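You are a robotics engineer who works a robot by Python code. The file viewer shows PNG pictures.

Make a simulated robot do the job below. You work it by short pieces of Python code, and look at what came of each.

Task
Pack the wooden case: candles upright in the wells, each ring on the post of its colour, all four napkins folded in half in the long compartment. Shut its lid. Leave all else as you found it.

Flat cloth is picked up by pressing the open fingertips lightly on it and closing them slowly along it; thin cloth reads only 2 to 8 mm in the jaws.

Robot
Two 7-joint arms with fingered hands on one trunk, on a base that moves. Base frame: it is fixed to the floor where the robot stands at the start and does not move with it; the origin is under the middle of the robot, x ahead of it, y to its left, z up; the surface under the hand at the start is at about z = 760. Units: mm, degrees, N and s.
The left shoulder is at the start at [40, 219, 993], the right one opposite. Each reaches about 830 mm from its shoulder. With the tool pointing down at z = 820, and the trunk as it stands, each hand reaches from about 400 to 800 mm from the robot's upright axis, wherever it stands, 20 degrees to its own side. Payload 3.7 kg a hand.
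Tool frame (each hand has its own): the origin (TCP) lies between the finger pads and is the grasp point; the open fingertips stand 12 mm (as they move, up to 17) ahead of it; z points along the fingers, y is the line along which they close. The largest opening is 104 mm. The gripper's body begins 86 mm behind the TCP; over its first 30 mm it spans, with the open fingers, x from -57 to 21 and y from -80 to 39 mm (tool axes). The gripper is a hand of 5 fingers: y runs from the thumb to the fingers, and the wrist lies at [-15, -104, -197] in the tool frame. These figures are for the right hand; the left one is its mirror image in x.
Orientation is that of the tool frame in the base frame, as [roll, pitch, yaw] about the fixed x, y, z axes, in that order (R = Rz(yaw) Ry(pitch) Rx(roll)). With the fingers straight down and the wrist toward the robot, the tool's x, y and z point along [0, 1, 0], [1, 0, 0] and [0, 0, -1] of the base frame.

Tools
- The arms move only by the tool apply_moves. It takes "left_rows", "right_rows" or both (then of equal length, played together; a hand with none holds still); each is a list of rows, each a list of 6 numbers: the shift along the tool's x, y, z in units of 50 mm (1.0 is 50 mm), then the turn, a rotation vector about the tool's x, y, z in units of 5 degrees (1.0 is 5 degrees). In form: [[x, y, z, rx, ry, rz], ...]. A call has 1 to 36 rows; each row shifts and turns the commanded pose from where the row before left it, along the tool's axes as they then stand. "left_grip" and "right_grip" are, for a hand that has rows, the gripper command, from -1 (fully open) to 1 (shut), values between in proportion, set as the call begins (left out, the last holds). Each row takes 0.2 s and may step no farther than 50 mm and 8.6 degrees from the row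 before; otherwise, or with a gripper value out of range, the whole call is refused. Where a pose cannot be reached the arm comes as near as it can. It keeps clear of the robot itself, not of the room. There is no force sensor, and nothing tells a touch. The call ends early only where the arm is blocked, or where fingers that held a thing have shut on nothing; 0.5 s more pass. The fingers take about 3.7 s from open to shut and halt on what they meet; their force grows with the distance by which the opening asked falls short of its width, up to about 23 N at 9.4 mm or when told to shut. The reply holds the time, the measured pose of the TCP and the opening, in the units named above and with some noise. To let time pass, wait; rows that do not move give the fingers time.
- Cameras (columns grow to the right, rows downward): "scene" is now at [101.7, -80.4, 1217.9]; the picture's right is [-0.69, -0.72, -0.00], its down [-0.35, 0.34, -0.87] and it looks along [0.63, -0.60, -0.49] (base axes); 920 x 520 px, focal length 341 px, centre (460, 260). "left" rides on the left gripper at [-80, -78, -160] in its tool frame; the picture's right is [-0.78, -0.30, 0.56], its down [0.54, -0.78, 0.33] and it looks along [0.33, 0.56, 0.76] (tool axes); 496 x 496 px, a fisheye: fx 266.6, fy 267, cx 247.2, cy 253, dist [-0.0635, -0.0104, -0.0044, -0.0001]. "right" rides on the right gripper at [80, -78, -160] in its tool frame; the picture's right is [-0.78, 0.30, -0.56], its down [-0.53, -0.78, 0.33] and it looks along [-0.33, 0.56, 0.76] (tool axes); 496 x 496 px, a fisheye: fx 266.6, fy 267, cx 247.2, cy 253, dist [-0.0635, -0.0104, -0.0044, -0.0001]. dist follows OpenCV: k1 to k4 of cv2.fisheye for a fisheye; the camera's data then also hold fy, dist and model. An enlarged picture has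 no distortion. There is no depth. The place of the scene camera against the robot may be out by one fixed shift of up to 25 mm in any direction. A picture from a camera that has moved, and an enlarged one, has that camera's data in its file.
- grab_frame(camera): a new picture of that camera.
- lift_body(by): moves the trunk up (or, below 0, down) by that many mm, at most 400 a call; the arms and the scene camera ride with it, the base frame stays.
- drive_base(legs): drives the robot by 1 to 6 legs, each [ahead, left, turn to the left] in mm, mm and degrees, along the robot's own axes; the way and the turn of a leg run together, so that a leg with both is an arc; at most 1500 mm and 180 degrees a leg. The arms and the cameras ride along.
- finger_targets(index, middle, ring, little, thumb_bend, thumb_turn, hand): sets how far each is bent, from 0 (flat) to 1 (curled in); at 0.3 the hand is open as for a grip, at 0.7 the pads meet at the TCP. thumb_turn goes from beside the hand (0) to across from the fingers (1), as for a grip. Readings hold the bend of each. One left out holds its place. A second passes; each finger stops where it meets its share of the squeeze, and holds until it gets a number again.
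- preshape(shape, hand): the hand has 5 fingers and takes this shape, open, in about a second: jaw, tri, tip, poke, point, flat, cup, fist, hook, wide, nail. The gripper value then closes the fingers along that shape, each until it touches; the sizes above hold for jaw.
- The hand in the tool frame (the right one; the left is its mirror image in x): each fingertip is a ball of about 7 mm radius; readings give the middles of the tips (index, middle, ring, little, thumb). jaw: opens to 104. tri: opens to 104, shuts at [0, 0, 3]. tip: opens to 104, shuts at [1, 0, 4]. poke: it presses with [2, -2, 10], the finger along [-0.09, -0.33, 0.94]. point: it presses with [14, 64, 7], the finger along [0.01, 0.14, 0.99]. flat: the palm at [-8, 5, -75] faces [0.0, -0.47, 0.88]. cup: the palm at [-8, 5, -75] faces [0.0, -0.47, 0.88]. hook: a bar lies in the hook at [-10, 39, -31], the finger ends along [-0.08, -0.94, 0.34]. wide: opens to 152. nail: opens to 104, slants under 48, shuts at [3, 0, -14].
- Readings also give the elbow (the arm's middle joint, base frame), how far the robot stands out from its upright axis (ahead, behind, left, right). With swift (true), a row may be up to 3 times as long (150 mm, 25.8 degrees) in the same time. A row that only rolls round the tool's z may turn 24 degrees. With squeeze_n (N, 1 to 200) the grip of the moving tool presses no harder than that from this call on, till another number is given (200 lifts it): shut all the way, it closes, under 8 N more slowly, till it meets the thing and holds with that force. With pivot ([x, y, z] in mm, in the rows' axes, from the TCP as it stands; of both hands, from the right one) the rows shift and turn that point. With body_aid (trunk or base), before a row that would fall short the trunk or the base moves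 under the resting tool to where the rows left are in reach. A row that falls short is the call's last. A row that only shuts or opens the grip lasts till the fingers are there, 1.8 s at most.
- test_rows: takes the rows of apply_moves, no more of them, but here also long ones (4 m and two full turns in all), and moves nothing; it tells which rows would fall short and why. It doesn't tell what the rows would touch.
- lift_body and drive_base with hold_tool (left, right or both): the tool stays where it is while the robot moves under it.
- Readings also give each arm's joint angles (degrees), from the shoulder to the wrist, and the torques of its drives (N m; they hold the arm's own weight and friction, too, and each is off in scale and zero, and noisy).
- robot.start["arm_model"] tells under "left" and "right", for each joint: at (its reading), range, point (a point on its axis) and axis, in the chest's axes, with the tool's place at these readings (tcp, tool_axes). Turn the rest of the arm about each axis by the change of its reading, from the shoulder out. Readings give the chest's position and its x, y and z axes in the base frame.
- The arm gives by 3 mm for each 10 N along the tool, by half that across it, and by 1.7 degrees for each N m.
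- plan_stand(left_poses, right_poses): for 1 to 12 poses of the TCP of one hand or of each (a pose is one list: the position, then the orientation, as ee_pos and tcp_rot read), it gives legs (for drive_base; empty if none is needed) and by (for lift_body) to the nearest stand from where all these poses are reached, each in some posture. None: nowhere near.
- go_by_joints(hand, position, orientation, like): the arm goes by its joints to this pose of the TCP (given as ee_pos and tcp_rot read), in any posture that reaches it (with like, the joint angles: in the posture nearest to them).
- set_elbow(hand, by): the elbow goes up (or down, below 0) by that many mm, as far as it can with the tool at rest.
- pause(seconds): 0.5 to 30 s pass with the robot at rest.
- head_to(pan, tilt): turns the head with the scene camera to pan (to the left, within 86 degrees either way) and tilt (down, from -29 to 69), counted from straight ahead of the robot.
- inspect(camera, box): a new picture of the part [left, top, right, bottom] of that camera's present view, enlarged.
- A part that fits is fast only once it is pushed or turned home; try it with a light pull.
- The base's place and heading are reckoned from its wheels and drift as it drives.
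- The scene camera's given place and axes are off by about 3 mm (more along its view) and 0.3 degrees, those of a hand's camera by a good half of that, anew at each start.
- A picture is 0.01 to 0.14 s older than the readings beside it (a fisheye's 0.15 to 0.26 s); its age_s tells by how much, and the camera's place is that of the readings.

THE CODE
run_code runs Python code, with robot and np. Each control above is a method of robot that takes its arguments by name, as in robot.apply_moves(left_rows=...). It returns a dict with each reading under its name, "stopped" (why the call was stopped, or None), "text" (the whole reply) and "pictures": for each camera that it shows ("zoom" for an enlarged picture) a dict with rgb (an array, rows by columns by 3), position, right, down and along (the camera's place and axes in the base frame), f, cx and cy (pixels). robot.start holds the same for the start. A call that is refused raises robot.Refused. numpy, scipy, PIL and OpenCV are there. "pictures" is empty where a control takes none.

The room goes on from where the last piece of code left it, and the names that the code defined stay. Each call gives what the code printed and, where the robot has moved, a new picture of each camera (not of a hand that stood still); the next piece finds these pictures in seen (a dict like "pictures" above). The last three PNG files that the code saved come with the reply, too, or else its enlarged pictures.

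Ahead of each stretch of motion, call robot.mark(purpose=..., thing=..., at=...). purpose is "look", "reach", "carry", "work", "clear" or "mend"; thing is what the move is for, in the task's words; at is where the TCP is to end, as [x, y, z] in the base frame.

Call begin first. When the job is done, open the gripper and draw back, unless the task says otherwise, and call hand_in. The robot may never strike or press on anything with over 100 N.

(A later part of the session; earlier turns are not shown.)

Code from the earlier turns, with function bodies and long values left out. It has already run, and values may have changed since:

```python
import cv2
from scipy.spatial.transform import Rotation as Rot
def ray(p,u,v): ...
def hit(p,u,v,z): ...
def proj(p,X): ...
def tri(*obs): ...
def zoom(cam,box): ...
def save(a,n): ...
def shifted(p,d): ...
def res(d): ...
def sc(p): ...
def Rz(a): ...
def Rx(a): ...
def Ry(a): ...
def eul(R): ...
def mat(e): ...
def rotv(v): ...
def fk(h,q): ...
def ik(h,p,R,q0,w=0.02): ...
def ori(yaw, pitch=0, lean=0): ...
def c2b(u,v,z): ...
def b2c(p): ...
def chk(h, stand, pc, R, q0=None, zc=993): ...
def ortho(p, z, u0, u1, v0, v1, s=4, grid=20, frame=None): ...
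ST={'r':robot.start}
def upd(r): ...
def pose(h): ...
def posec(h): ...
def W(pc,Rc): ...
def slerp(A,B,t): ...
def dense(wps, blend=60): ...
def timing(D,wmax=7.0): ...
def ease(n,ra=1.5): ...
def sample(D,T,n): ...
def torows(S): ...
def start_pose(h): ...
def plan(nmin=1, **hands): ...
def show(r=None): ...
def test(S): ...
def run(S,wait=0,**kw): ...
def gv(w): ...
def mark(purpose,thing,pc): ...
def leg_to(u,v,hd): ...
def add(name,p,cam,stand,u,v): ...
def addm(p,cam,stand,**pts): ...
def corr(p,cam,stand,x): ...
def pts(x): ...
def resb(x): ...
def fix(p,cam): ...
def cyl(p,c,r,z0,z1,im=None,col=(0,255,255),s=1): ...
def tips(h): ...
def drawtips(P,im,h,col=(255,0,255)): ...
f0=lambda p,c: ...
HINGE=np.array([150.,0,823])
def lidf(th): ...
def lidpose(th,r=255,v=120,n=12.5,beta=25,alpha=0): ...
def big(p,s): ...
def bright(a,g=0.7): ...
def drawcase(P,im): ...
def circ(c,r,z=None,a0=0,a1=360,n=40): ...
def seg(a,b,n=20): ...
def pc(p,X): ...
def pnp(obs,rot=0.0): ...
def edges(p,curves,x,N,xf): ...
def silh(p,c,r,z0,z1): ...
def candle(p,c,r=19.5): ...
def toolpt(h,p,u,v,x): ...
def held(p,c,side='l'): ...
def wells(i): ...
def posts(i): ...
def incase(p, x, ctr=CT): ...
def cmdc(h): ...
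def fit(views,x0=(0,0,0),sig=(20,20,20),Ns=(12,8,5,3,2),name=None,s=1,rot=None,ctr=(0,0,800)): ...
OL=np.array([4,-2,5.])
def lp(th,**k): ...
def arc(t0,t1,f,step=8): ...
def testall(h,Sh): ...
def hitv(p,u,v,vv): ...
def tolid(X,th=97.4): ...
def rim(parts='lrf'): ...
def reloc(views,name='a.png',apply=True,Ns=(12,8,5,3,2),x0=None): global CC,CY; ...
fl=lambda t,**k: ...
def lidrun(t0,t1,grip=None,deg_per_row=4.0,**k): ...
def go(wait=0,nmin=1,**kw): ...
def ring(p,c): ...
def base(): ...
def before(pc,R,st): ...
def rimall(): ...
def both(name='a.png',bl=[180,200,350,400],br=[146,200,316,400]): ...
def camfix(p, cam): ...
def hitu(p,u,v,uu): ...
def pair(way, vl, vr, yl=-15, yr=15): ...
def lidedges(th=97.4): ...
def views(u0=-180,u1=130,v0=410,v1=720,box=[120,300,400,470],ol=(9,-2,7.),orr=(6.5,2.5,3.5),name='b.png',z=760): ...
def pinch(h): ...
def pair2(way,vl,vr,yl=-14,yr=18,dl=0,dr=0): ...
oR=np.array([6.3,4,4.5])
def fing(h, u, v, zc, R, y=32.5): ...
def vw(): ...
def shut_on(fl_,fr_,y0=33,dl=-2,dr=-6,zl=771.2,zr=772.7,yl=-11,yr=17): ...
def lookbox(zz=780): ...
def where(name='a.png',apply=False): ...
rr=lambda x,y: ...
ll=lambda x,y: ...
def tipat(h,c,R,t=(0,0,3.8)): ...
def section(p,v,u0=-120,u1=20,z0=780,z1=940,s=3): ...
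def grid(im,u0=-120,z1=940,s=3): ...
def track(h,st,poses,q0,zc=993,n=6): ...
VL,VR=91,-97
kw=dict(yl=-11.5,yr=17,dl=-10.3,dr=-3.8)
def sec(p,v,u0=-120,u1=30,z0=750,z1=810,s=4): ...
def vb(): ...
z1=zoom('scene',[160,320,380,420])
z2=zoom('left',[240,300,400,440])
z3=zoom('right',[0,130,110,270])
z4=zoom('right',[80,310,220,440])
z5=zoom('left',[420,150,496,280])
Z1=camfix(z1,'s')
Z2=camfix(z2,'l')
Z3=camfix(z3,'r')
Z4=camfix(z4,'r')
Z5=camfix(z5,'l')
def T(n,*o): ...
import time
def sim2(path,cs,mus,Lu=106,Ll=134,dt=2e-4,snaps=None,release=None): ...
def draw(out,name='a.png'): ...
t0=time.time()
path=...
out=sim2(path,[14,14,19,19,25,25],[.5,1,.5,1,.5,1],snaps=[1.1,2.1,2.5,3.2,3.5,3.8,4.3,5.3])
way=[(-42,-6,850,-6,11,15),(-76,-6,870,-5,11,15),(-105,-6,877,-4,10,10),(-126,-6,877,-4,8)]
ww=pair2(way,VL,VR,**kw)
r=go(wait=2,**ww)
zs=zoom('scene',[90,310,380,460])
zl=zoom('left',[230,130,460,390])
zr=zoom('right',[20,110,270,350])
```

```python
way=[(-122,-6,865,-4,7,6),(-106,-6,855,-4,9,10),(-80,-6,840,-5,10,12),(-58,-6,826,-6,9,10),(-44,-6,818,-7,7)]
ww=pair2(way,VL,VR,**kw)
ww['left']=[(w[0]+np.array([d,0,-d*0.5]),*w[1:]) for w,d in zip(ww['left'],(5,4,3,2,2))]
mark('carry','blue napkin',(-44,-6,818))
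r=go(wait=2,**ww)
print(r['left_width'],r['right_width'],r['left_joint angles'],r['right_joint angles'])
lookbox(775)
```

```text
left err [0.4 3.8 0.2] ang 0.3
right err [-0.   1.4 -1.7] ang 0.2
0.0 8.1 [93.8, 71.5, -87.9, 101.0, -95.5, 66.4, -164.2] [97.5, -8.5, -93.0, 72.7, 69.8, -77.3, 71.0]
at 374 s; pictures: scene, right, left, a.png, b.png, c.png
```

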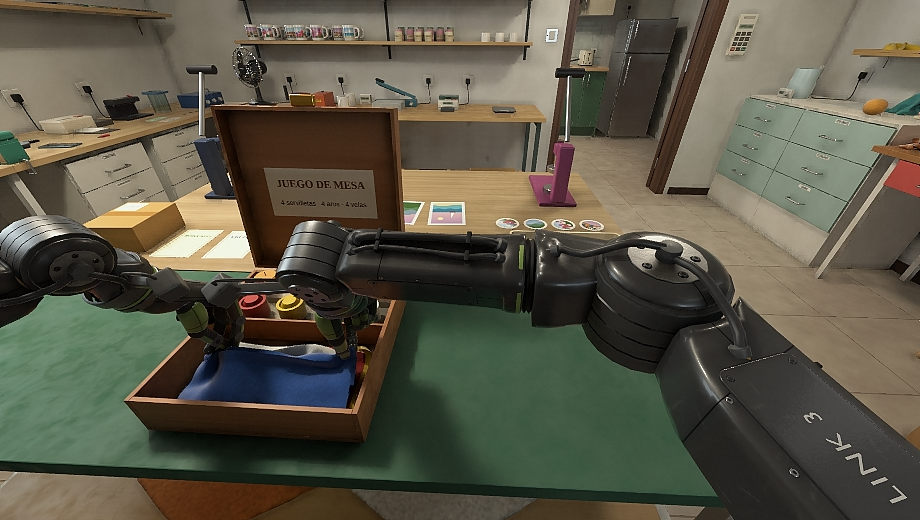

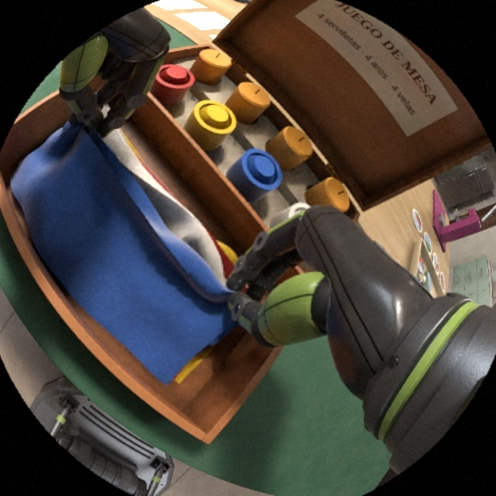

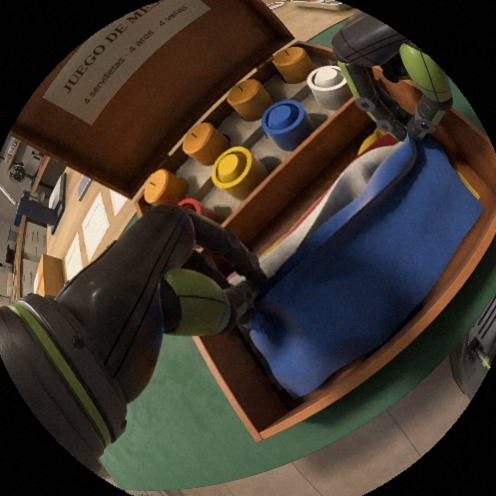

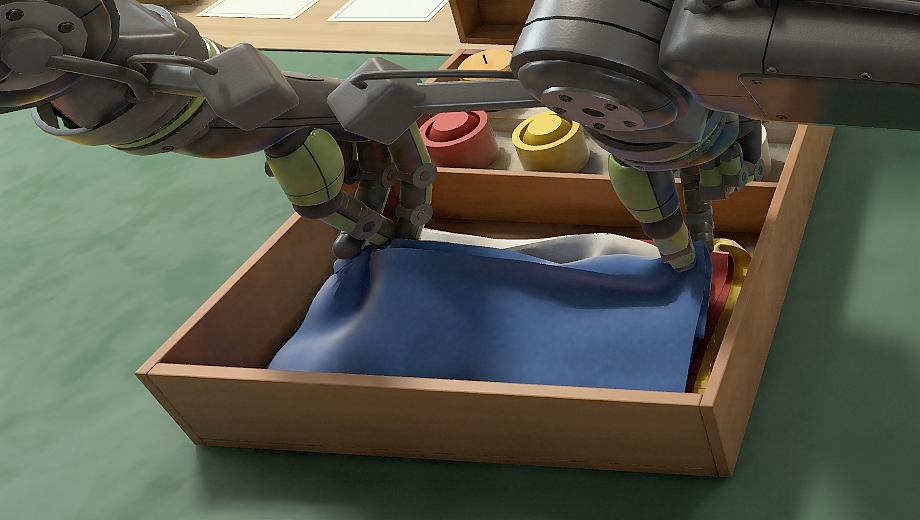

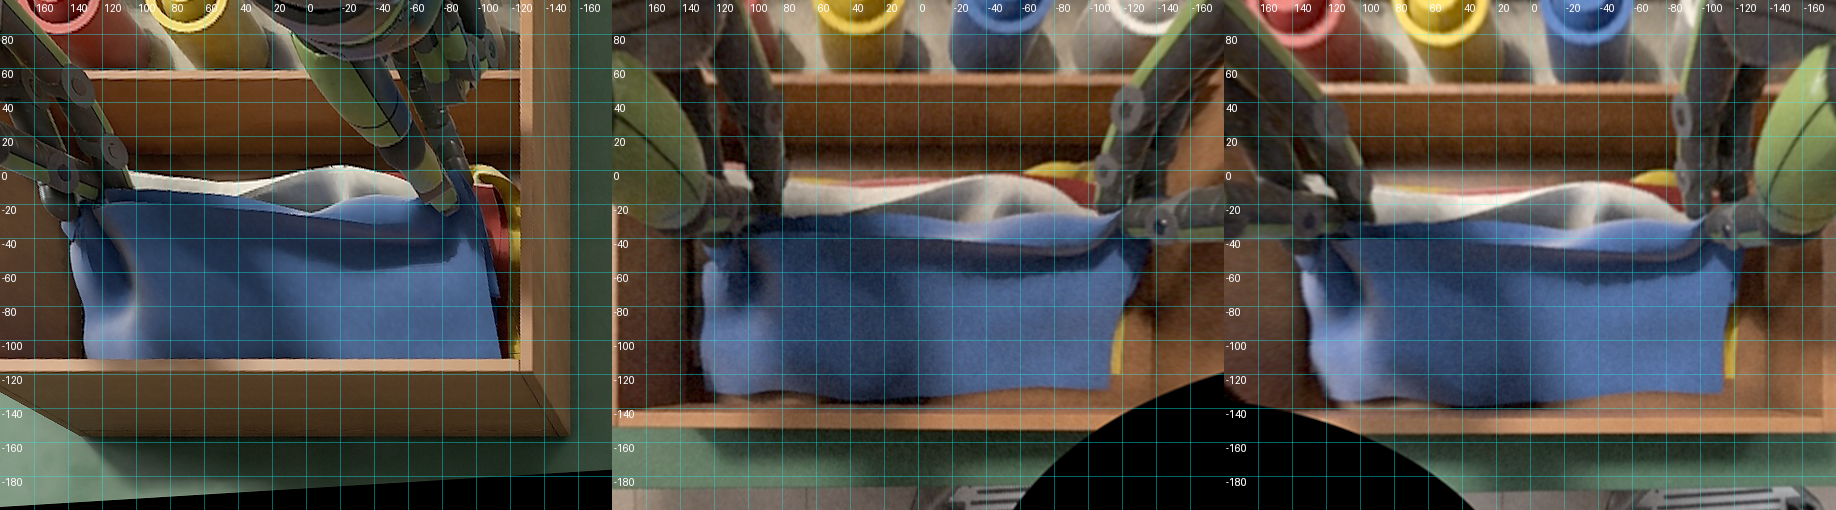

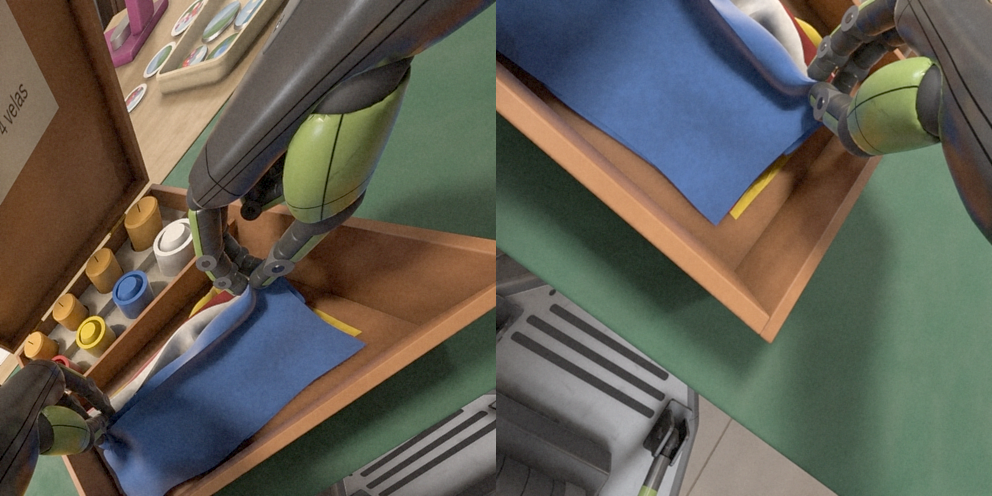

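```python
z1=zoom('scene',[300,335,400,415]);z2=zoom('left',[235,310,365,420]);z3=zoom('right',[0,140,110,290]);z4=zoom('right',[130,290,260,410]);z5=zoom('left',[400,120,496,260])
save(bright(z1['rgb'],0.5),'a.png');save(np.hstack([bright(z2['rgb'],0.5),bright(z3['rgb'],0.5)]),'b.png');save(np.hstack([bright(z4['rgb'],0.5),bright(z5['rgb'],0.5)]),'c.png')
```

```text
at 374 s; pictures: a.png, b.png, c.png
```

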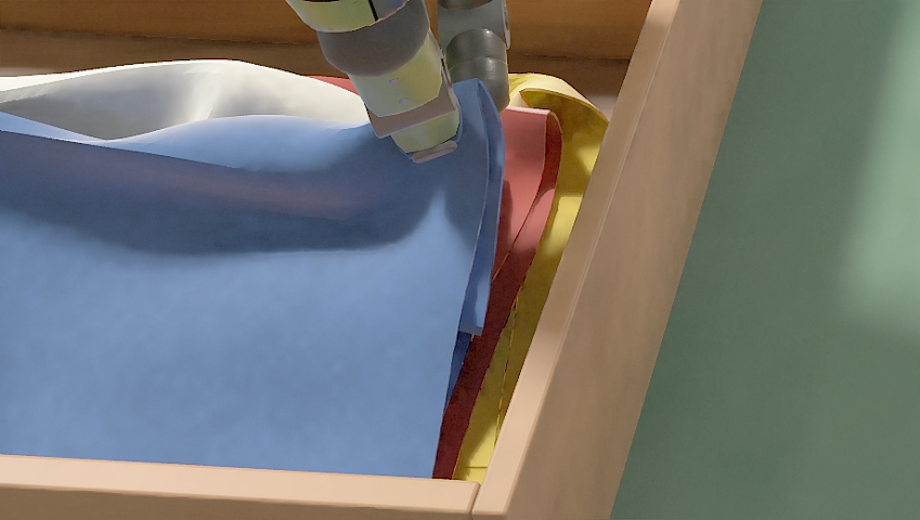

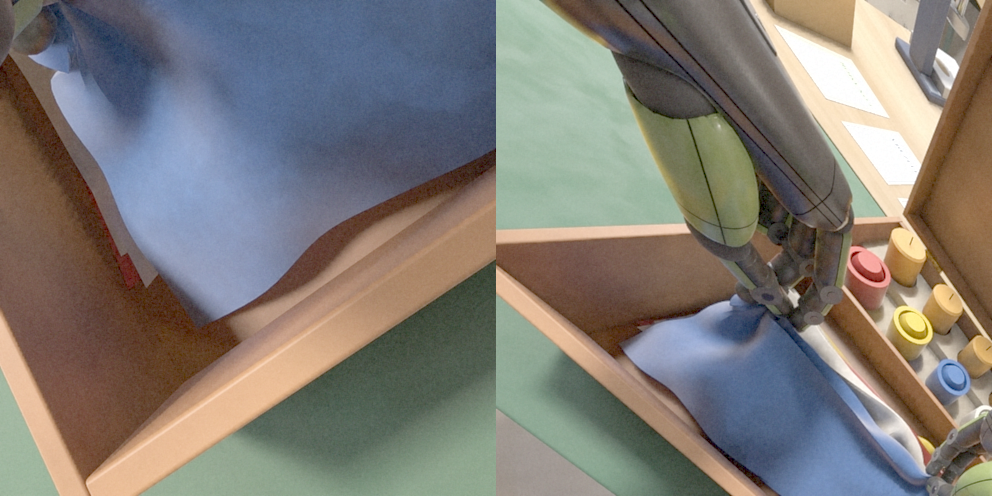

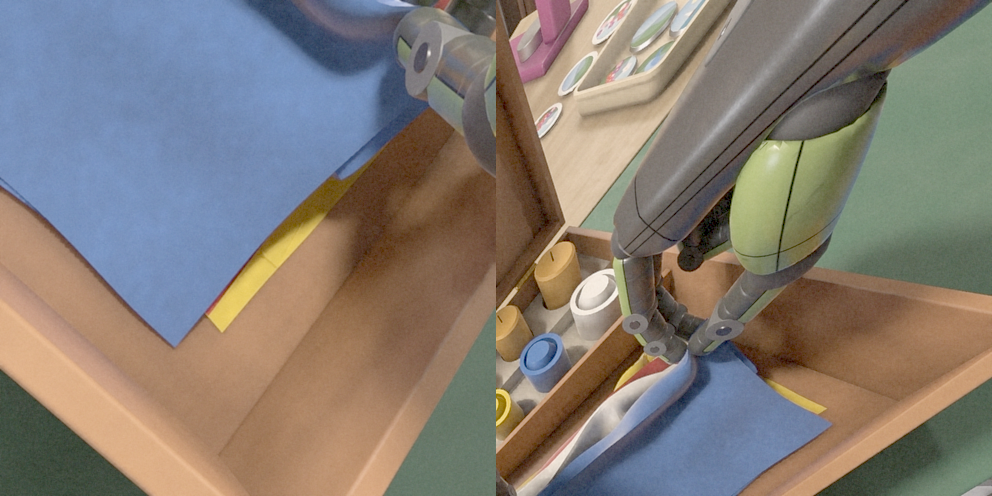

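```python
Z1=camfix(z1,'s');Z2=camfix(z2,'l');Z3=camfix(z3,'r');Z4=camfix(z4,'r');Z5=camfix(z5,'l')
T('upper left',(Z2,198,326),(Z3,619-496,345))
T('upper right',(Z4,176,348),(Z5,831-496,424))
T('pleat right',(Z1,482,334),(Z4,341,180),(Z5,757-496,374))
T('yellow right',(Z4,223,333),(Z5,826-496,409))
print('lower edge seen',b2c(hit(Z4,25,205,767)).round(0))
```

```text
upper left [-132.  132.  759.] [2.1, 2.1]
upper right [-130. -118.  764.] [1.1, 1.1]
pleat right [ -79. -117.  782.] [0.7, 0.6, 0.8]
yellow right [-121. -125.  764.] [0.9, 0.9]
lower edge seen [-130.  -66.  767.]
at 374 s; pictures: none, as the robot has not moved
```

```python
way=[(-28,-6,818,-7,5)]
ww=pair2(way,VL,VR,**kw)
ww['left']=[(w[0]+np.array([7,0,0]),*w[1:]) for w in ww['left']]
mark('work','blue napkin',(-28,-6,818))
r=go(wait=2,**ww)
print(r['left_width'],r['right_width'],r['left_joint angles'],r['right_joint angles'])
z1=zoom('scene',[300,325,400,415]);z2=zoom('left',[235,300,385,430]);z3=zoom('right',[0,140,110,290]);z4=zoom('right',[110,290,260,420]);z5=zoom('left',[400,120,496,260])
save(bright(z1['rgb'],0.5),'a.png');save(np.hstack([bright(z2['rgb'],0.5),bright(z3['rgb'],0.5)]),'b.png');save(np.hstack([bright(z4['rgb'],0.5),bright(z5['rgb'],0.5)]),'c.png')
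```

```text
left err [ 0.6  3.7 -0.5] ang 0.2
right err [ 1.   1.6 -1.5] ang 0.2
0.0 8.1 [93.4, 68.0, -87.5, 96.1, -95.2, 66.2, -165.7] [97.0, -9.2, -92.6, 68.2, 70.1, -76.4, 67.4]
at 375 s; pictures: scene, right, left, a.png, b.png, c.png
```

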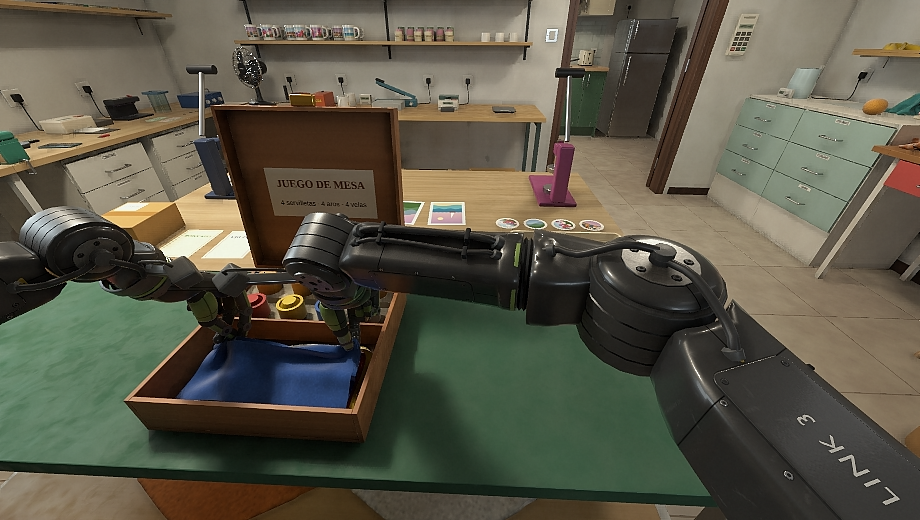

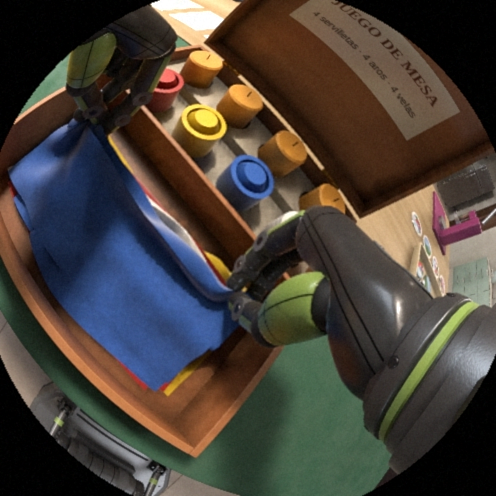

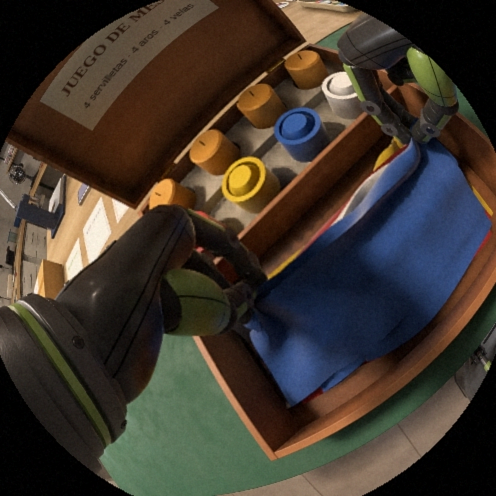

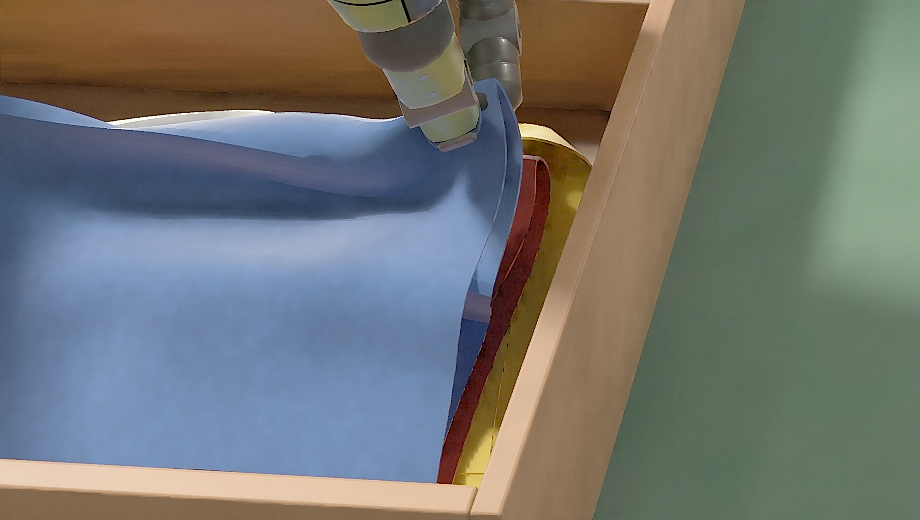

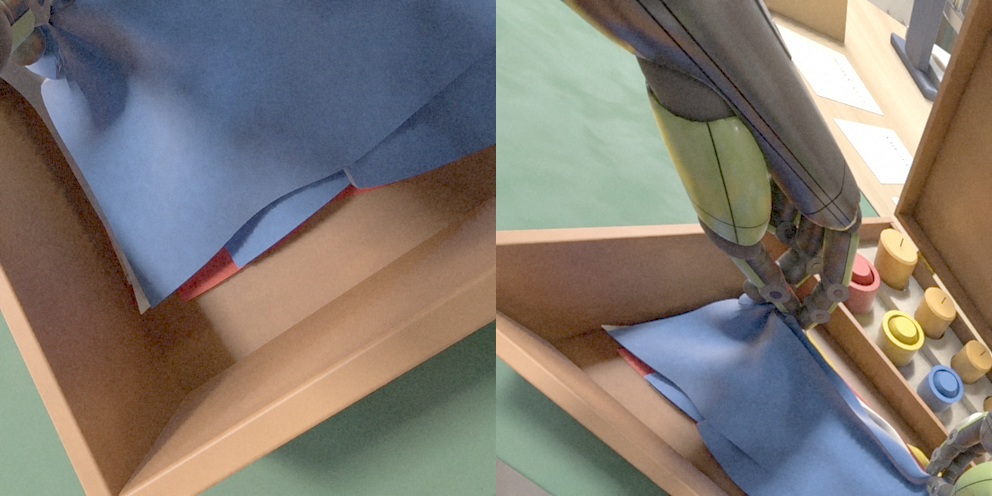

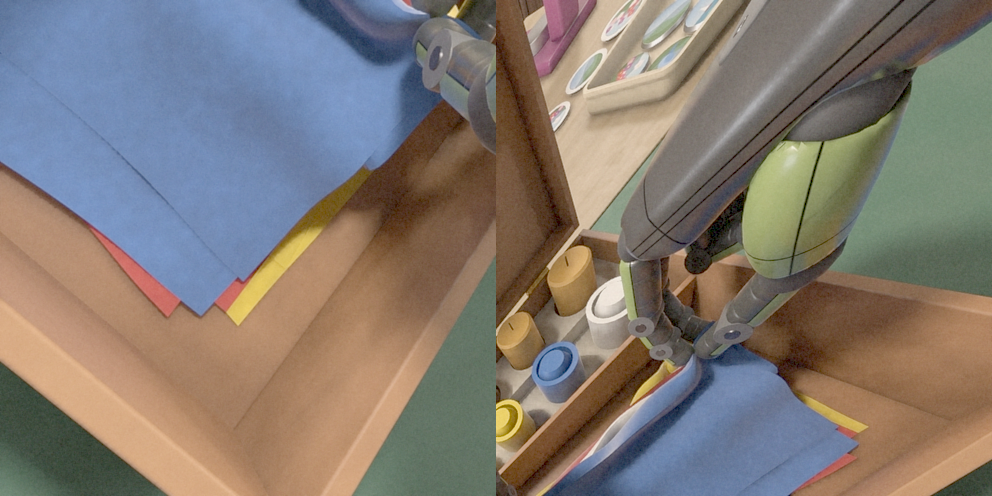

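```python
pl,Rl=cmdc('left');pr,Rr=cmdc('right')
mark('clear','blue napkin',pr+[-5,0,60])
r=upd(robot.apply_moves(left_rows=[[0]*6]*3,right_rows=[[0]*6]*3,left_grip=gv(26),right_grip=gv(26)))
print(r['left_width'],r['right_width'],r['left_fingertips'],r['right_fingertips'])
r=go(left=[(pl+[-3,0,25],Rl,8,10),(pl+[-8,0,62],ori(-11.5,-4),14)],right=[(pr+[-3,0,25],Rr,8,10),(pr+[-8,0,62],ori(17,-4),14)],wait=1)
lookbox(780)
```

```text
26.0 26.0 [[-8.1, 20.1, 3.6], [9.5, 19.5, 4.6], [24.6, -6.6, -56.1], [36.4, -7.9, -62.3], [-0.2, -20.8, 3.0]] [[8.4, 20.4, 4.5], [-8.8, 19.2, 3.9], [-25.5, -6.4, -55.1], [-36.4, -8.2, -62.3], [0.4, -21.4, 3.1]]
left err [0.8 3.4 0.2] ang 0.3
right err [ 0.3  2.  -1.4] ang 0.3
at 379 s; pictures: scene, right, left, a.png, b.png, c.png
```

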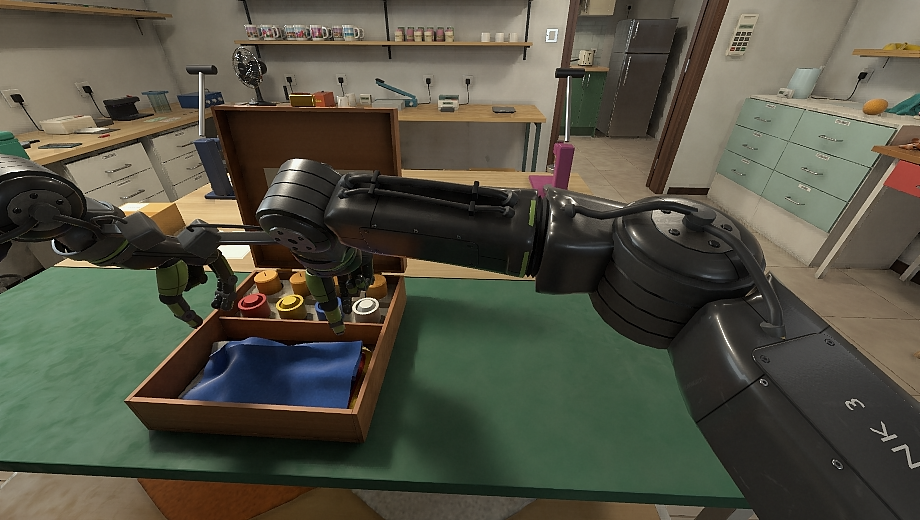

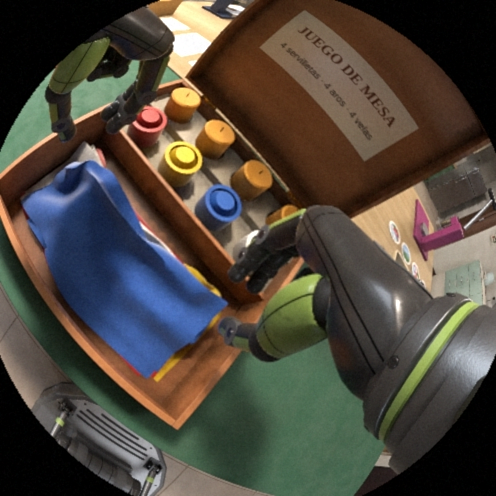

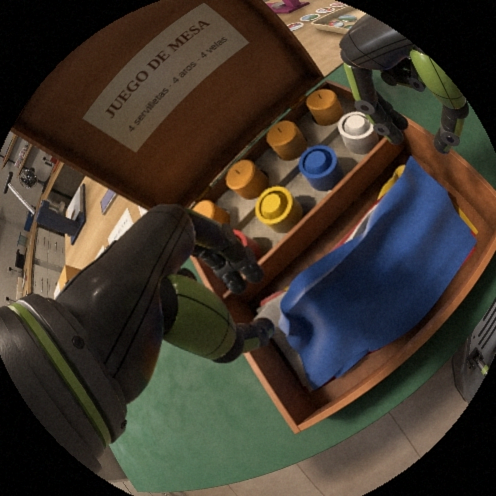

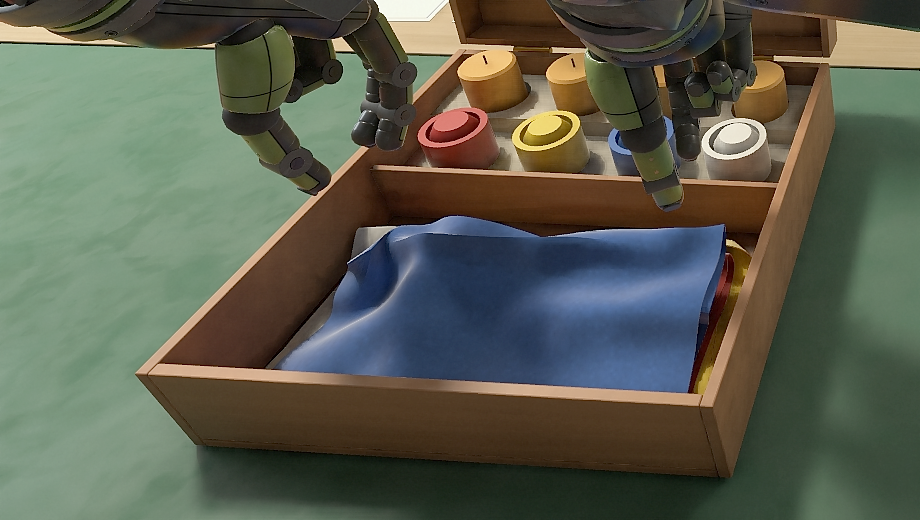

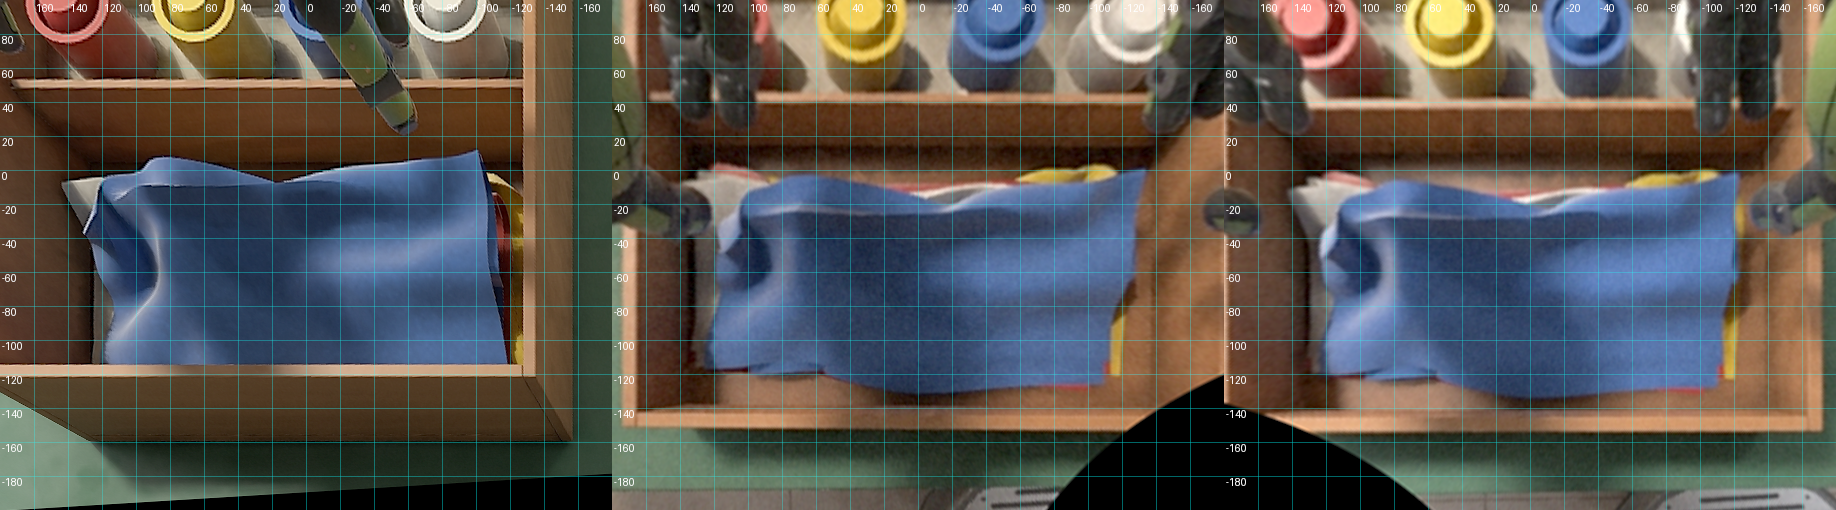

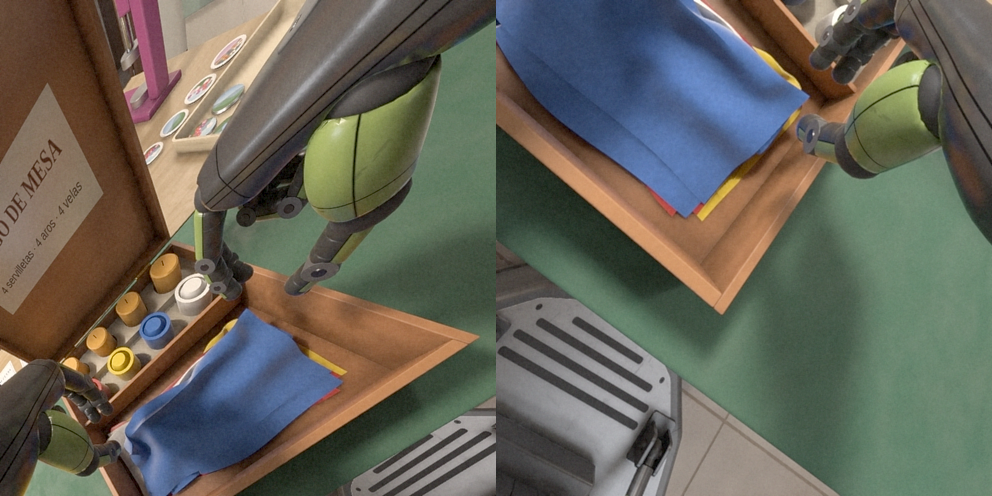

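```python
z1=zoom('scene',[170,320,380,415]);z2=zoom('left',[250,250,390,410]);z3=zoom('right',[0,130,140,270]);z4=zoom('right',[110,270,250,400]);z5=zoom('left',[370,140,496,270])
x=where(name='c.png');print(x)
save(bright(z1['rgb'],0.6),'a.png');save(np.vstack([np.hstack([bright(z2['rgb'],0.55),bright(z3['rgb'],0.55)]),np.hstack([bright(z4['rgb'],0.55),bright(z5['rgb'],0.55)])]),'b.png')
```

```text
reloc [-0.74, 0.25, 0.22, -0.06, -0.02, -0.01] 0.38
[-0.7  0.3  0.2 -0.1 -0.  -0. ]
at 379 s; pictures: c.png, a.png, b.png
```

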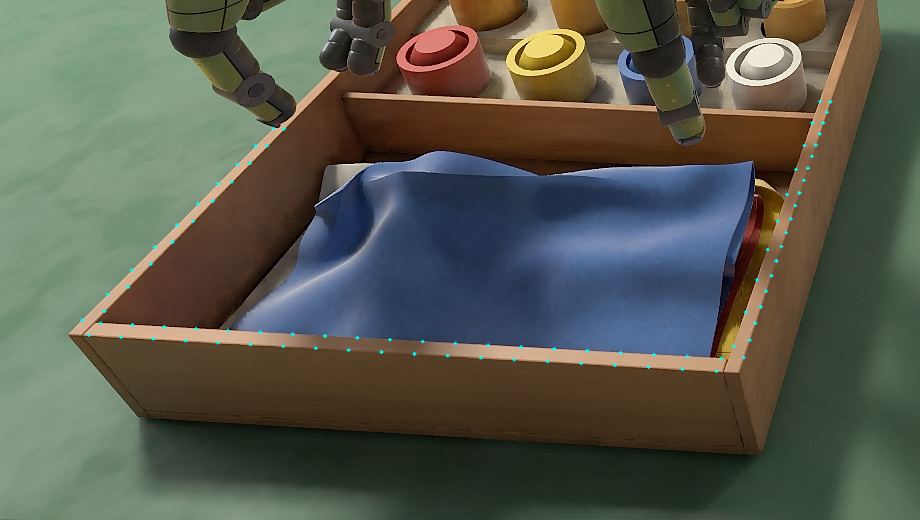

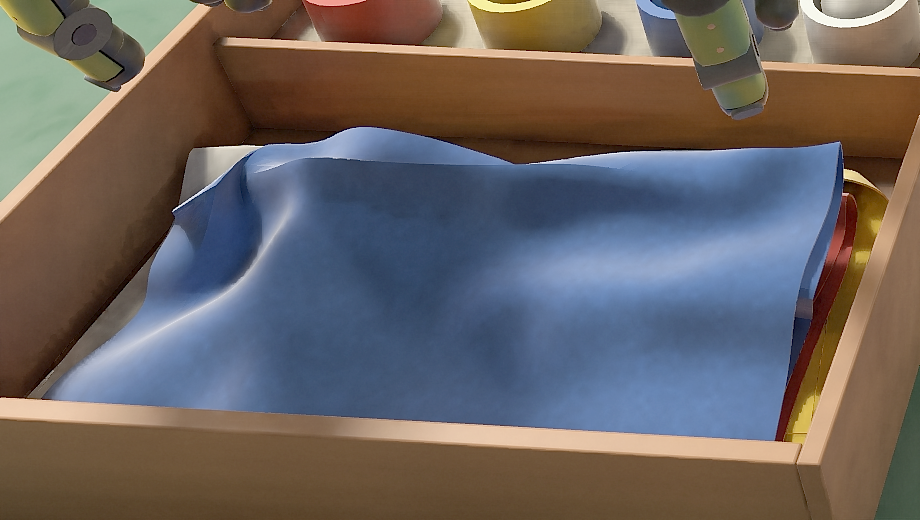

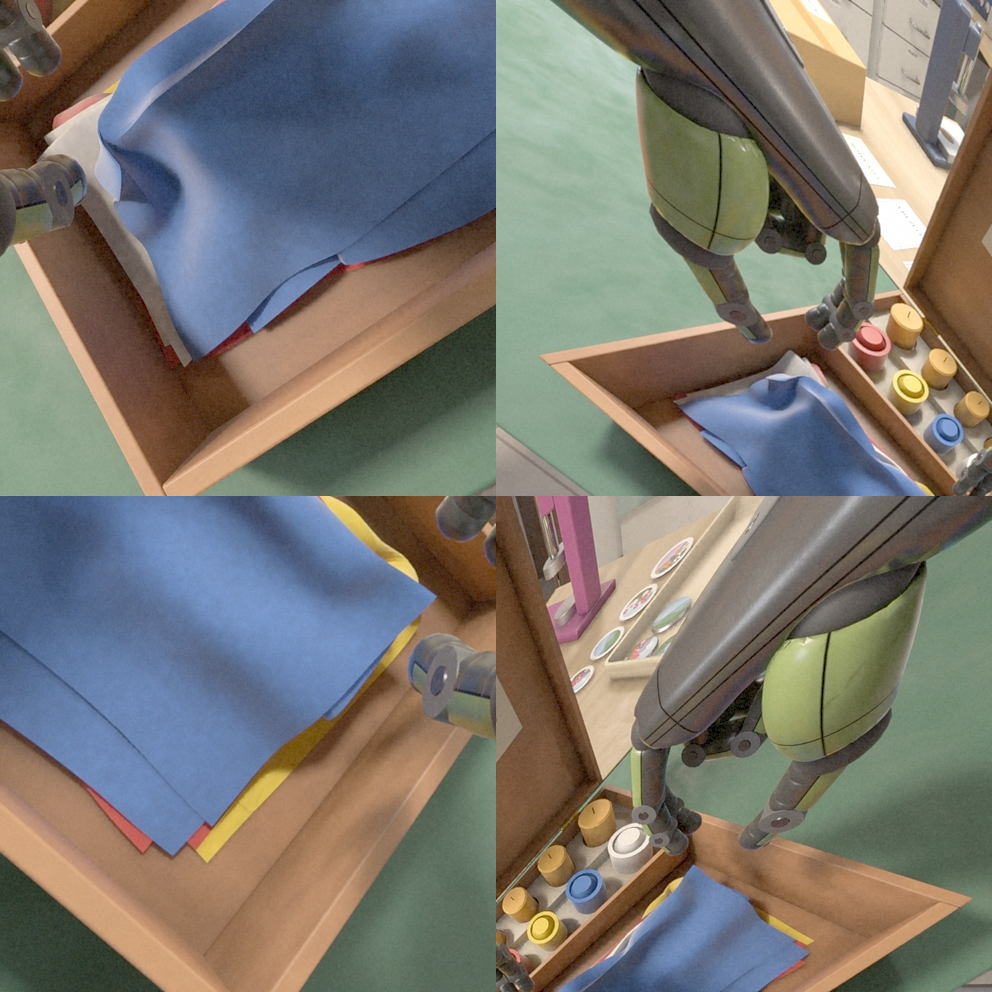

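```python
Z1=camfix(z1,'s');Z2=camfix(z2,'l');Z3=camfix(z3,'r');Z4=camfix(z4,'r');Z5=camfix(z5,'l')
T('upper left',(Z2,195,362),(Z3,678-496,404))
T('lower left',(Z2,253,334),(Z3,701-496,433))
T('upper right',(Z4,210,824-496),(Z5,805-496,949-496))
T('lower right',(Z4,172,857-496),(Z5,809-496,959-496))
T('fold right',(Z1,840,143),(Z4,434,597-496),(Z5,694-496,866-496))
T('fold left',(Z1,173,211),(Z2,118,202),(Z3,766-496,378))
```

```text
upper left [-118.  128.  774.] [0.9, 0.9]
lower left [-122.  104.  763.] [1.0, 1.0]
upper right [-118. -114.  773.] [4.3, 4.3]
lower right [-129. -118.  751.] [1.3, 1.3]
fold right [ -16. -114.  809.] [0.5, 0.5, 1.0]
fold left [-57. 107. 804.] [0.1, 1.1, 1.2]
at 379 s; pictures: none, as the robot has not moved
```

```python
print(OL,HINGE)
Mm=np.diag([1,-1,1.])
def fr(t,r=230,v=124,n=15.5,alpha=None,beta=None,off=oR):
    a=np.interp(t,[18,97.4],[31,12]) if alpha is None else alpha
    b=np.interp(t,[18,97.4],[20,15]) if beta is None else beta
    P,R=lidpose(t,r=r,v=v,n=n,beta=b,alpha=a);return Mm@P+off,Mm@R@np.diag([-1,1,1.])
def eul(P,R):
    p,Rb=W(P,R);return [*map(float,p),*map(float,Rot.from_matrix(Rb).as_euler('xyz',degrees=True))]
for t in(97.4,70,45,20,5): print(t,fr(t)[0].round(0),fr(t)[1].round(2).T.tolist())
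ps=robot.plan_stand(right_poses=[eul(*fr(t)) for t in(97.4,80,60,40,20,5)]);print(ps['text'][:800])
print(base())
```

```text
[ 4. -2.  5.] [150.   0. 823.]
97.4 [ 201. -120. 1054.] [[0.13, 0.21, 0.97], [0.95, 0.25, -0.18], [-0.28, 0.94, -0.17]]
70 [  92. -120. 1049.] [[-0.32, 0.32, 0.89], [0.93, 0.27, 0.24], [-0.17, 0.91, -0.38]]
45 [   5. -120. 1001.] [[-0.64, 0.42, 0.64], [0.76, 0.29, 0.58], [0.06, 0.86, -0.5]]
20 [ -55. -120.  921.] [[-0.81, 0.51, 0.29], [0.48, 0.29, 0.82], [0.33, 0.81, -0.48]]
5 [ -71. -120.  863.] [[-0.85, 0.52, 0.07], [0.26, 0.29, 0.92], [0.45, 0.81, -0.38]]
legs: [[75.0, 75.0, 0.0], [0.0, 0.0, 15.0]]
by: 100.0
[-522.9 -294.1    3.4]
at 379 s; pictures: scene
```

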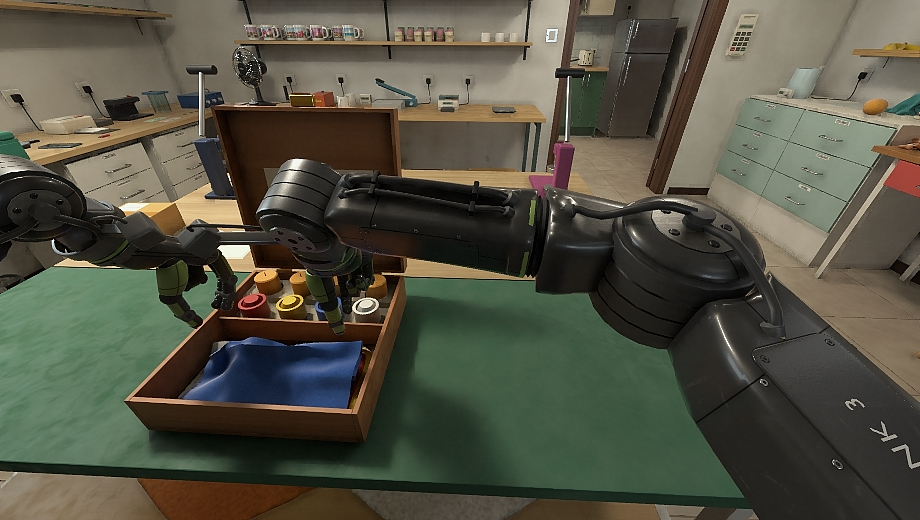

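```python
st=base();q0=ST['r']['right_joint angles']
for th in(97.4,80,60,40,20,5):
    for be in(-25,-10,5,20):
        o=[]
        for al in(0,15,30,45):
            P,R=fr(th,alpha=al,beta=be)
            q,e,el,wr=chk('right',st,P,R,q0=[80,20,-90,60,0,0,0],zc=996);o.append('%d:e%.0f q4=%.0f q6=%.0f'%(al,e,q[3],q[5]))
        print(th,be,o)
```

```text
97.4 -25 ['0:e0 q4=56 q6=-42', '15:e0 q4=51 q6=-48', '30:e0 q4=43 q6=-52', '45:e0 q4=27 q6=-54']
97.4 -10 ['0:e0 q4=46 q6=-31', '15:e0 q4=38 q6=-41', '30:e0 q4=16 q6=-48', '45:e17 q4=8 q6=-52']
97.4 5 ['0:e2 q4=8 q6=-41', '15:e12 q4=8 q6=-45', '30:e28 q4=7 q6=-51', '45:e46 q4=8 q6=-57']
97.4 20 ['0:e36 q4=8 q6=-49', '15:e46 q4=8 q6=-52', '30:e60 q4=8 q6=-58', '45:e78 q4=8 q6=-62']
80 -25 ['0:e0 q4=78 q6=-34', '15:e0 q4=79 q6=-46', '30:e0 q4=78 q6=-57', '45:e0 q4=74 q6=-65']
80 -10 ['0:e0 q4=73 q6=-30', '15:e0 q4=73 q6=-42', '30:e0 q4=71 q6=-53', '45:e0 q4=66 q6=-62']
80 5 ['0:e0 q4=59 q6=-28', '15:e0 q4=60 q6=-37', '30:e0 q4=56 q6=-49', '45:e0 q4=48 q6=-61']
80 20 ['0:e0 q4=30 q6=-54', '15:e0 q4=32 q6=-56', '30:e0 q4=24 q6=-63', '45:e7 q4=8 q6=-65']
60 -25 ['0:e0 q4=90 q6=41', '15:e0 q4=95 q6=-26', '30:e0 q4=97 q6=-39', '45:e0 q4=97 q6=-52']
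60 -10 ['0:e0 q4=88 q6=-17', '15:e0 q4=94 q6=-34', '30:e0 q4=97 q6=-50', '45:e0 q4=96 q6=-64']
60 5 ['0:e0 q4=80 q6=3', '15:e0 q4=87 q6=-28', '30:e0 q4=90 q6=-47', '45:e0 q4=90 q6=-64']
60 20 ['0:e0 q4=66 q6=27', '15:e0 q4=74 q6=-36', '30:e0 q4=78 q6=-43', '45:e0 q4=77 q6=-59']
40 -25 ['0:e0 q4=88 q6=21', '15:e0 q4=96 q6=5', '30:e0 q4=101 q6=48', '45:e0 q4=104 q6=59']
40 -10 ['0:e0 q4=91 q6=12', '15:e0 q4=101 q6=38', '30:e0 q4=107 q6=-27', '45:e0 q4=110 q6=-39']
40 5 ['0:e0 q4=89 q6=13', '15:e0 q4=100 q6=-18', '30:e0 q4=108 q6=-40', '45:e0 q4=111 q6=-59']
40 20 ['0:e0 q4=83 q6=23', '15:e0 q4=95 q6=-11', '30:e0 q4=103 q6=-40', '45:e0 q4=106 q6=-63']
20 -25 ['0:e0 q4=74 q6=56', '15:e0 q4=83 q6=45', '30:e0 q4=90 q6=35', '45:e0 q4=93 q6=30']
20 -10 ['0:e0 q4=82 q6=42', '15:e0 q4=94 q6=24', '30:e0 q4=102 q6=8', '45:e0 q4=106 q6=43']
20 5 ['0:e0 q4=87 q6=31', '15:e0 q4=100 q6=6', '30:e0 q4=109 q6=45', '45:e0 q4=114 q6=-26']
20 20 ['0:e0 q4=89 q6=26', '15:e0 q4=103 q6=-4', '30:e0 q4=112 q6=-30', '45:e0 q4=117 q6=-51']
5 -25 ['0:e0 q4=52 q6=80', '15:e0 q4=63 q6=70', '30:e0 q4=70 q6=64', '45:e0 q4=74 q6=60']
5 -10 ['0:e0 q4=67 q6=62', '15:e0 q4=80 q6=49', '30:e0 q4=88 q6=39', '45:e0 q4=91 q6=33']
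5 5 ['0:e0 q4=79 q6=46', '15:e0 q4=92 q6=28', '30:e0 q4=100 q6=12', '45:e0 q4=105 q6=4']
5 20 ['0:e0 q4=86 q6=33', '15:e0 q4=100 q6=9', '30:e0 q4=109 q6=40', '45:e0 q4=114 q6=-23']
at 379 s; pictures: none, as the robot has not moved
```

```python
def fr2(t,**k):
    kk=dict(alpha=np.interp(t,[5,60,97.4],[38,30,15]),beta=np.interp(t,[5,30,60,97.4],[26,20,6,-14]));kk.update(k);return fr(t,**kk)
P0,R0_=fr2(97.4);pr,Rr=cmdc('right');pl,Rl=cmdc('left')
app=P0-70*R0_[:,2]
mid=(np.array([40,-190,975.]),slerp(Rr,R0_,.5))
q=np.array(ST['r']['right_joint angles'])
seq=[(pr,Rr),mid,(app,R0_),(P0,R0_)]+[fr2(t) for t in(90,80,70,60,50,40,30,20,10,4)]
for a,b in zip(seq[:-1],seq[1:]):
    q,w,el=track('right',st,[a,b],q,zc=996);P,R=b
    print(P.round(0),q.round(0),round(w,1),'elbow',el.round(0),'wrist',(P+R@[-15,-104,-197]).round(0),'cam',(P+R@[80,-78,-160]).round(0))
Sx=plan(right=[(mid[0],mid[1],40),(app,R0_,30,30),(P0,R0_,14)])['right']+[W(*fr2(t)) for t in np.linspace(97.4,4,15)[1:]]
print(len(Sx),testall('right',Sx))
```

```text
[  40. -190.  975.] [ 97.  21. -76.  89.  68. -63.  87.] 0 elbow [-165. -586. 1039.] wrist [ -63. -323. 1121.] cam [ -41. -224. 1149.]
[ 187. -186. 1073.] [ 92.  12. -66.  59.  64. -38.  97.] 0 elbow [-155. -540. 1016.] wrist [  43. -350. 1121.] cam [  88. -297. 1200.]
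[ 201. -120. 1054.] [ 93.  -0. -67.  43.  64. -33.  93.] 0 elbow [-156. -469. 1019.] wrist [  58. -284. 1101.] cam [ 102. -231. 1180.]
[ 172. -120. 1058.] [ 91.   5. -68.  56.  59. -32.  96.] 0 elbow [-153. -500. 1010.] wrist [  35. -292. 1097.] cam [  67. -232. 1178.]
[ 132. -120. 1057.] [ 89.  11. -70.  69.  52. -32.  96.] 0 elbow [-153. -531. 1001.] wrist [   4. -300. 1091.] cam [  19. -232. 1170.]
[  92. -120. 1049.] [ 88.  15. -71.  80.  45. -32.  96.] 0 elbow [-156. -554.  994.] wrist [ -29. -305. 1083.] cam [ -28. -230. 1157.]
[  55. -120. 1034.] [ 87.  18. -72.  90.  38. -35.  96.] 0 elbow [-159. -571.  987.] wrist [ -62. -307. 1071.] cam [ -74. -225. 1136.]
[  20. -120. 1014.] [ 83.  20. -72.  99.  28. -36.  96.] 0 elbow [-163. -583.  967.] wrist [ -93. -309. 1047.] cam [-117. -225. 1104.]
[ -10. -120.  987.] [ 79.  22. -73. 106.  18. -37.  94.] 0 elbow [-168. -592.  946.] wrist [-122. -311. 1018.] cam [-155. -223. 1066.]
[ -35. -120.  956.] [ 75.  23. -75. 111.   8. -39.  92.] 0 elbow [-174. -596.  923.] wrist [-147. -311.  986.] cam [-188. -221. 1023.]
[ -55. -120.  921.] [ 67.  23. -76. 115.  -7. -40.  90.] 0 elbow [-186. -597.  884.] wrist [-172. -309.  941.] cam [-217. -217.  968.]
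[ -68. -120.  883.] [ 59.  22. -78. 115. -23. -39.  88.] 0 elbow [-205. -596.  845.] wrist [-190. -306.  892.] cam [-237. -213.  909.]
[ -72. -120.  859.] [ 53.  22. -78. 114. -34. -37.  88.] 0 elbow [-220. -595.  821.] wrist [-198. -305.  861.] cam [-244. -211.  871.]
33 every row is in reach
at 379 s; pictures: scene
```

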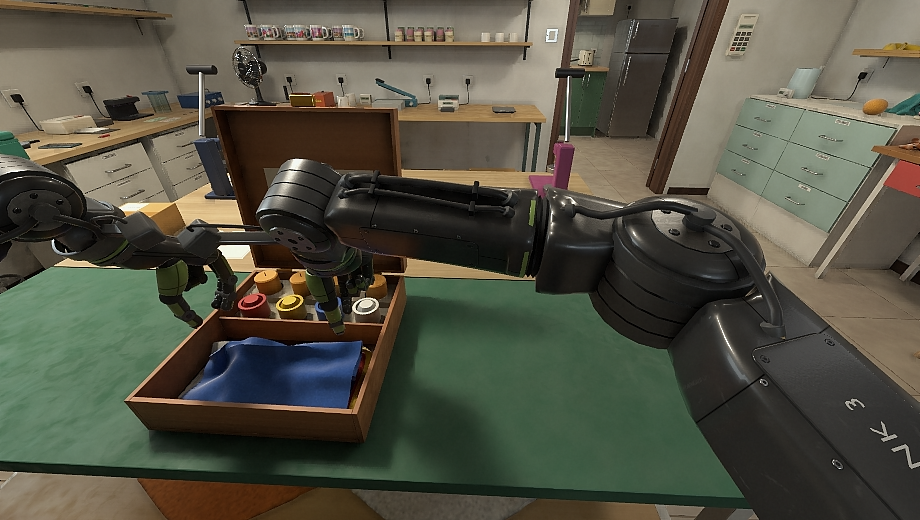

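```python
z=zoom('scene',[190,85,470,290]);Z=camfix(z,'s');im=bright(z['rgb']).copy()
er,ev,en=lidf(97.4)
for r_,v_,n_,col in[(294,-149.6,0,(255,0,0)),(294,149.6,0,(255,0,0)),(230,-149.6,0,(0,255,0)),(150,-149.6,0,(0,255,0)),(294,-149.6,30,(0,255,255)),(230,-149.6,30,(0,255,255)),(150,-149.6,30,(0,255,255))]:
    q=proj(Z,c2b(*(HINGE+r_*er+v_*ev+n_*en))[None])[0];cv2.circle(im,(int(round(q[0])),int(round(q[1]))),2,col,-1)
save(im,'a.png')
```

```text
at 379 s; pictures: a.png
```

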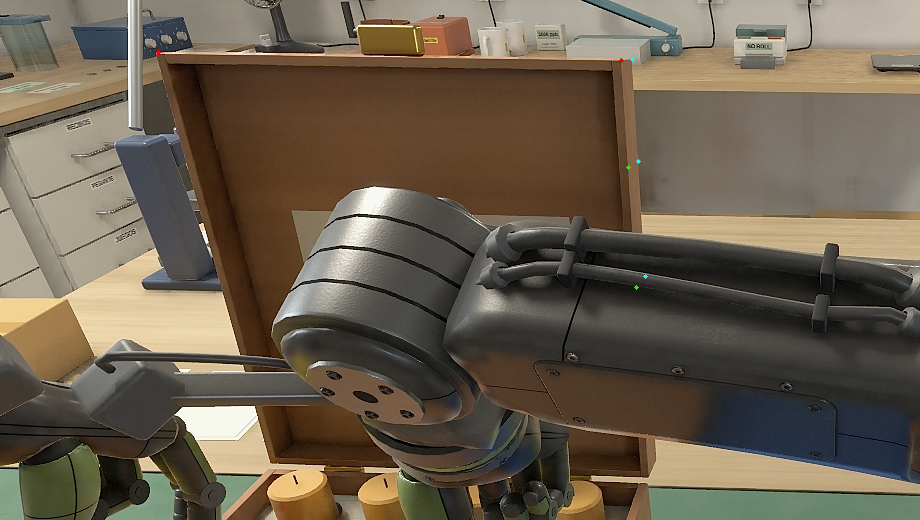

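```python
app=P0-85*R0_[:,2]
mark('reach','lid',P0)
r=go(right=[(np.array([50,-205,985.]),slerp(Rr,R0_,.55),40),(app,R0_,32,30),(P0,R0_,16)],left=[(np.array([-120,120,915.]),ori(-9,-2),25),(np.array([-235,165,915.]),ori(-4,0),25)],right_grip=gv(56),left_grip=gv(56),wait=1)
print(r['right_width'],r['right_joint angles'],r['left_joint angles'],b2c(r['right_elbow']).round(0))
for t in tips('right'): print(tolid(b2c(t)-oR).round(0))
z=zoom('scene',[190,265,420,345]);save(bright(z['rgb']),'a.png')
z=zoom('scene',[330,90,530,230]);save(bright(z['rgb']),'b.png')
```

```text
left err [1.3 3.4 0.4] ang 0.4
right err [ 0.4  1.8 -1.3] ang 0.2
55.2 [92.8, -0.4, -67.5, 43.3, 64.1, -33.2, 94.0] [106.6, 108.5, -76.6, 122.4, -83.1, 80.8, -172.2] [-154. -472. 1019.]
[ 238. -124.   51.]
[ 221. -129.   51.]
[ 218. -179.   -3.]
[ 209. -188.   -7.]
[ 226. -112.  -18.]
at 383 s; pictures: scene, right, left, a.png, b.png
```

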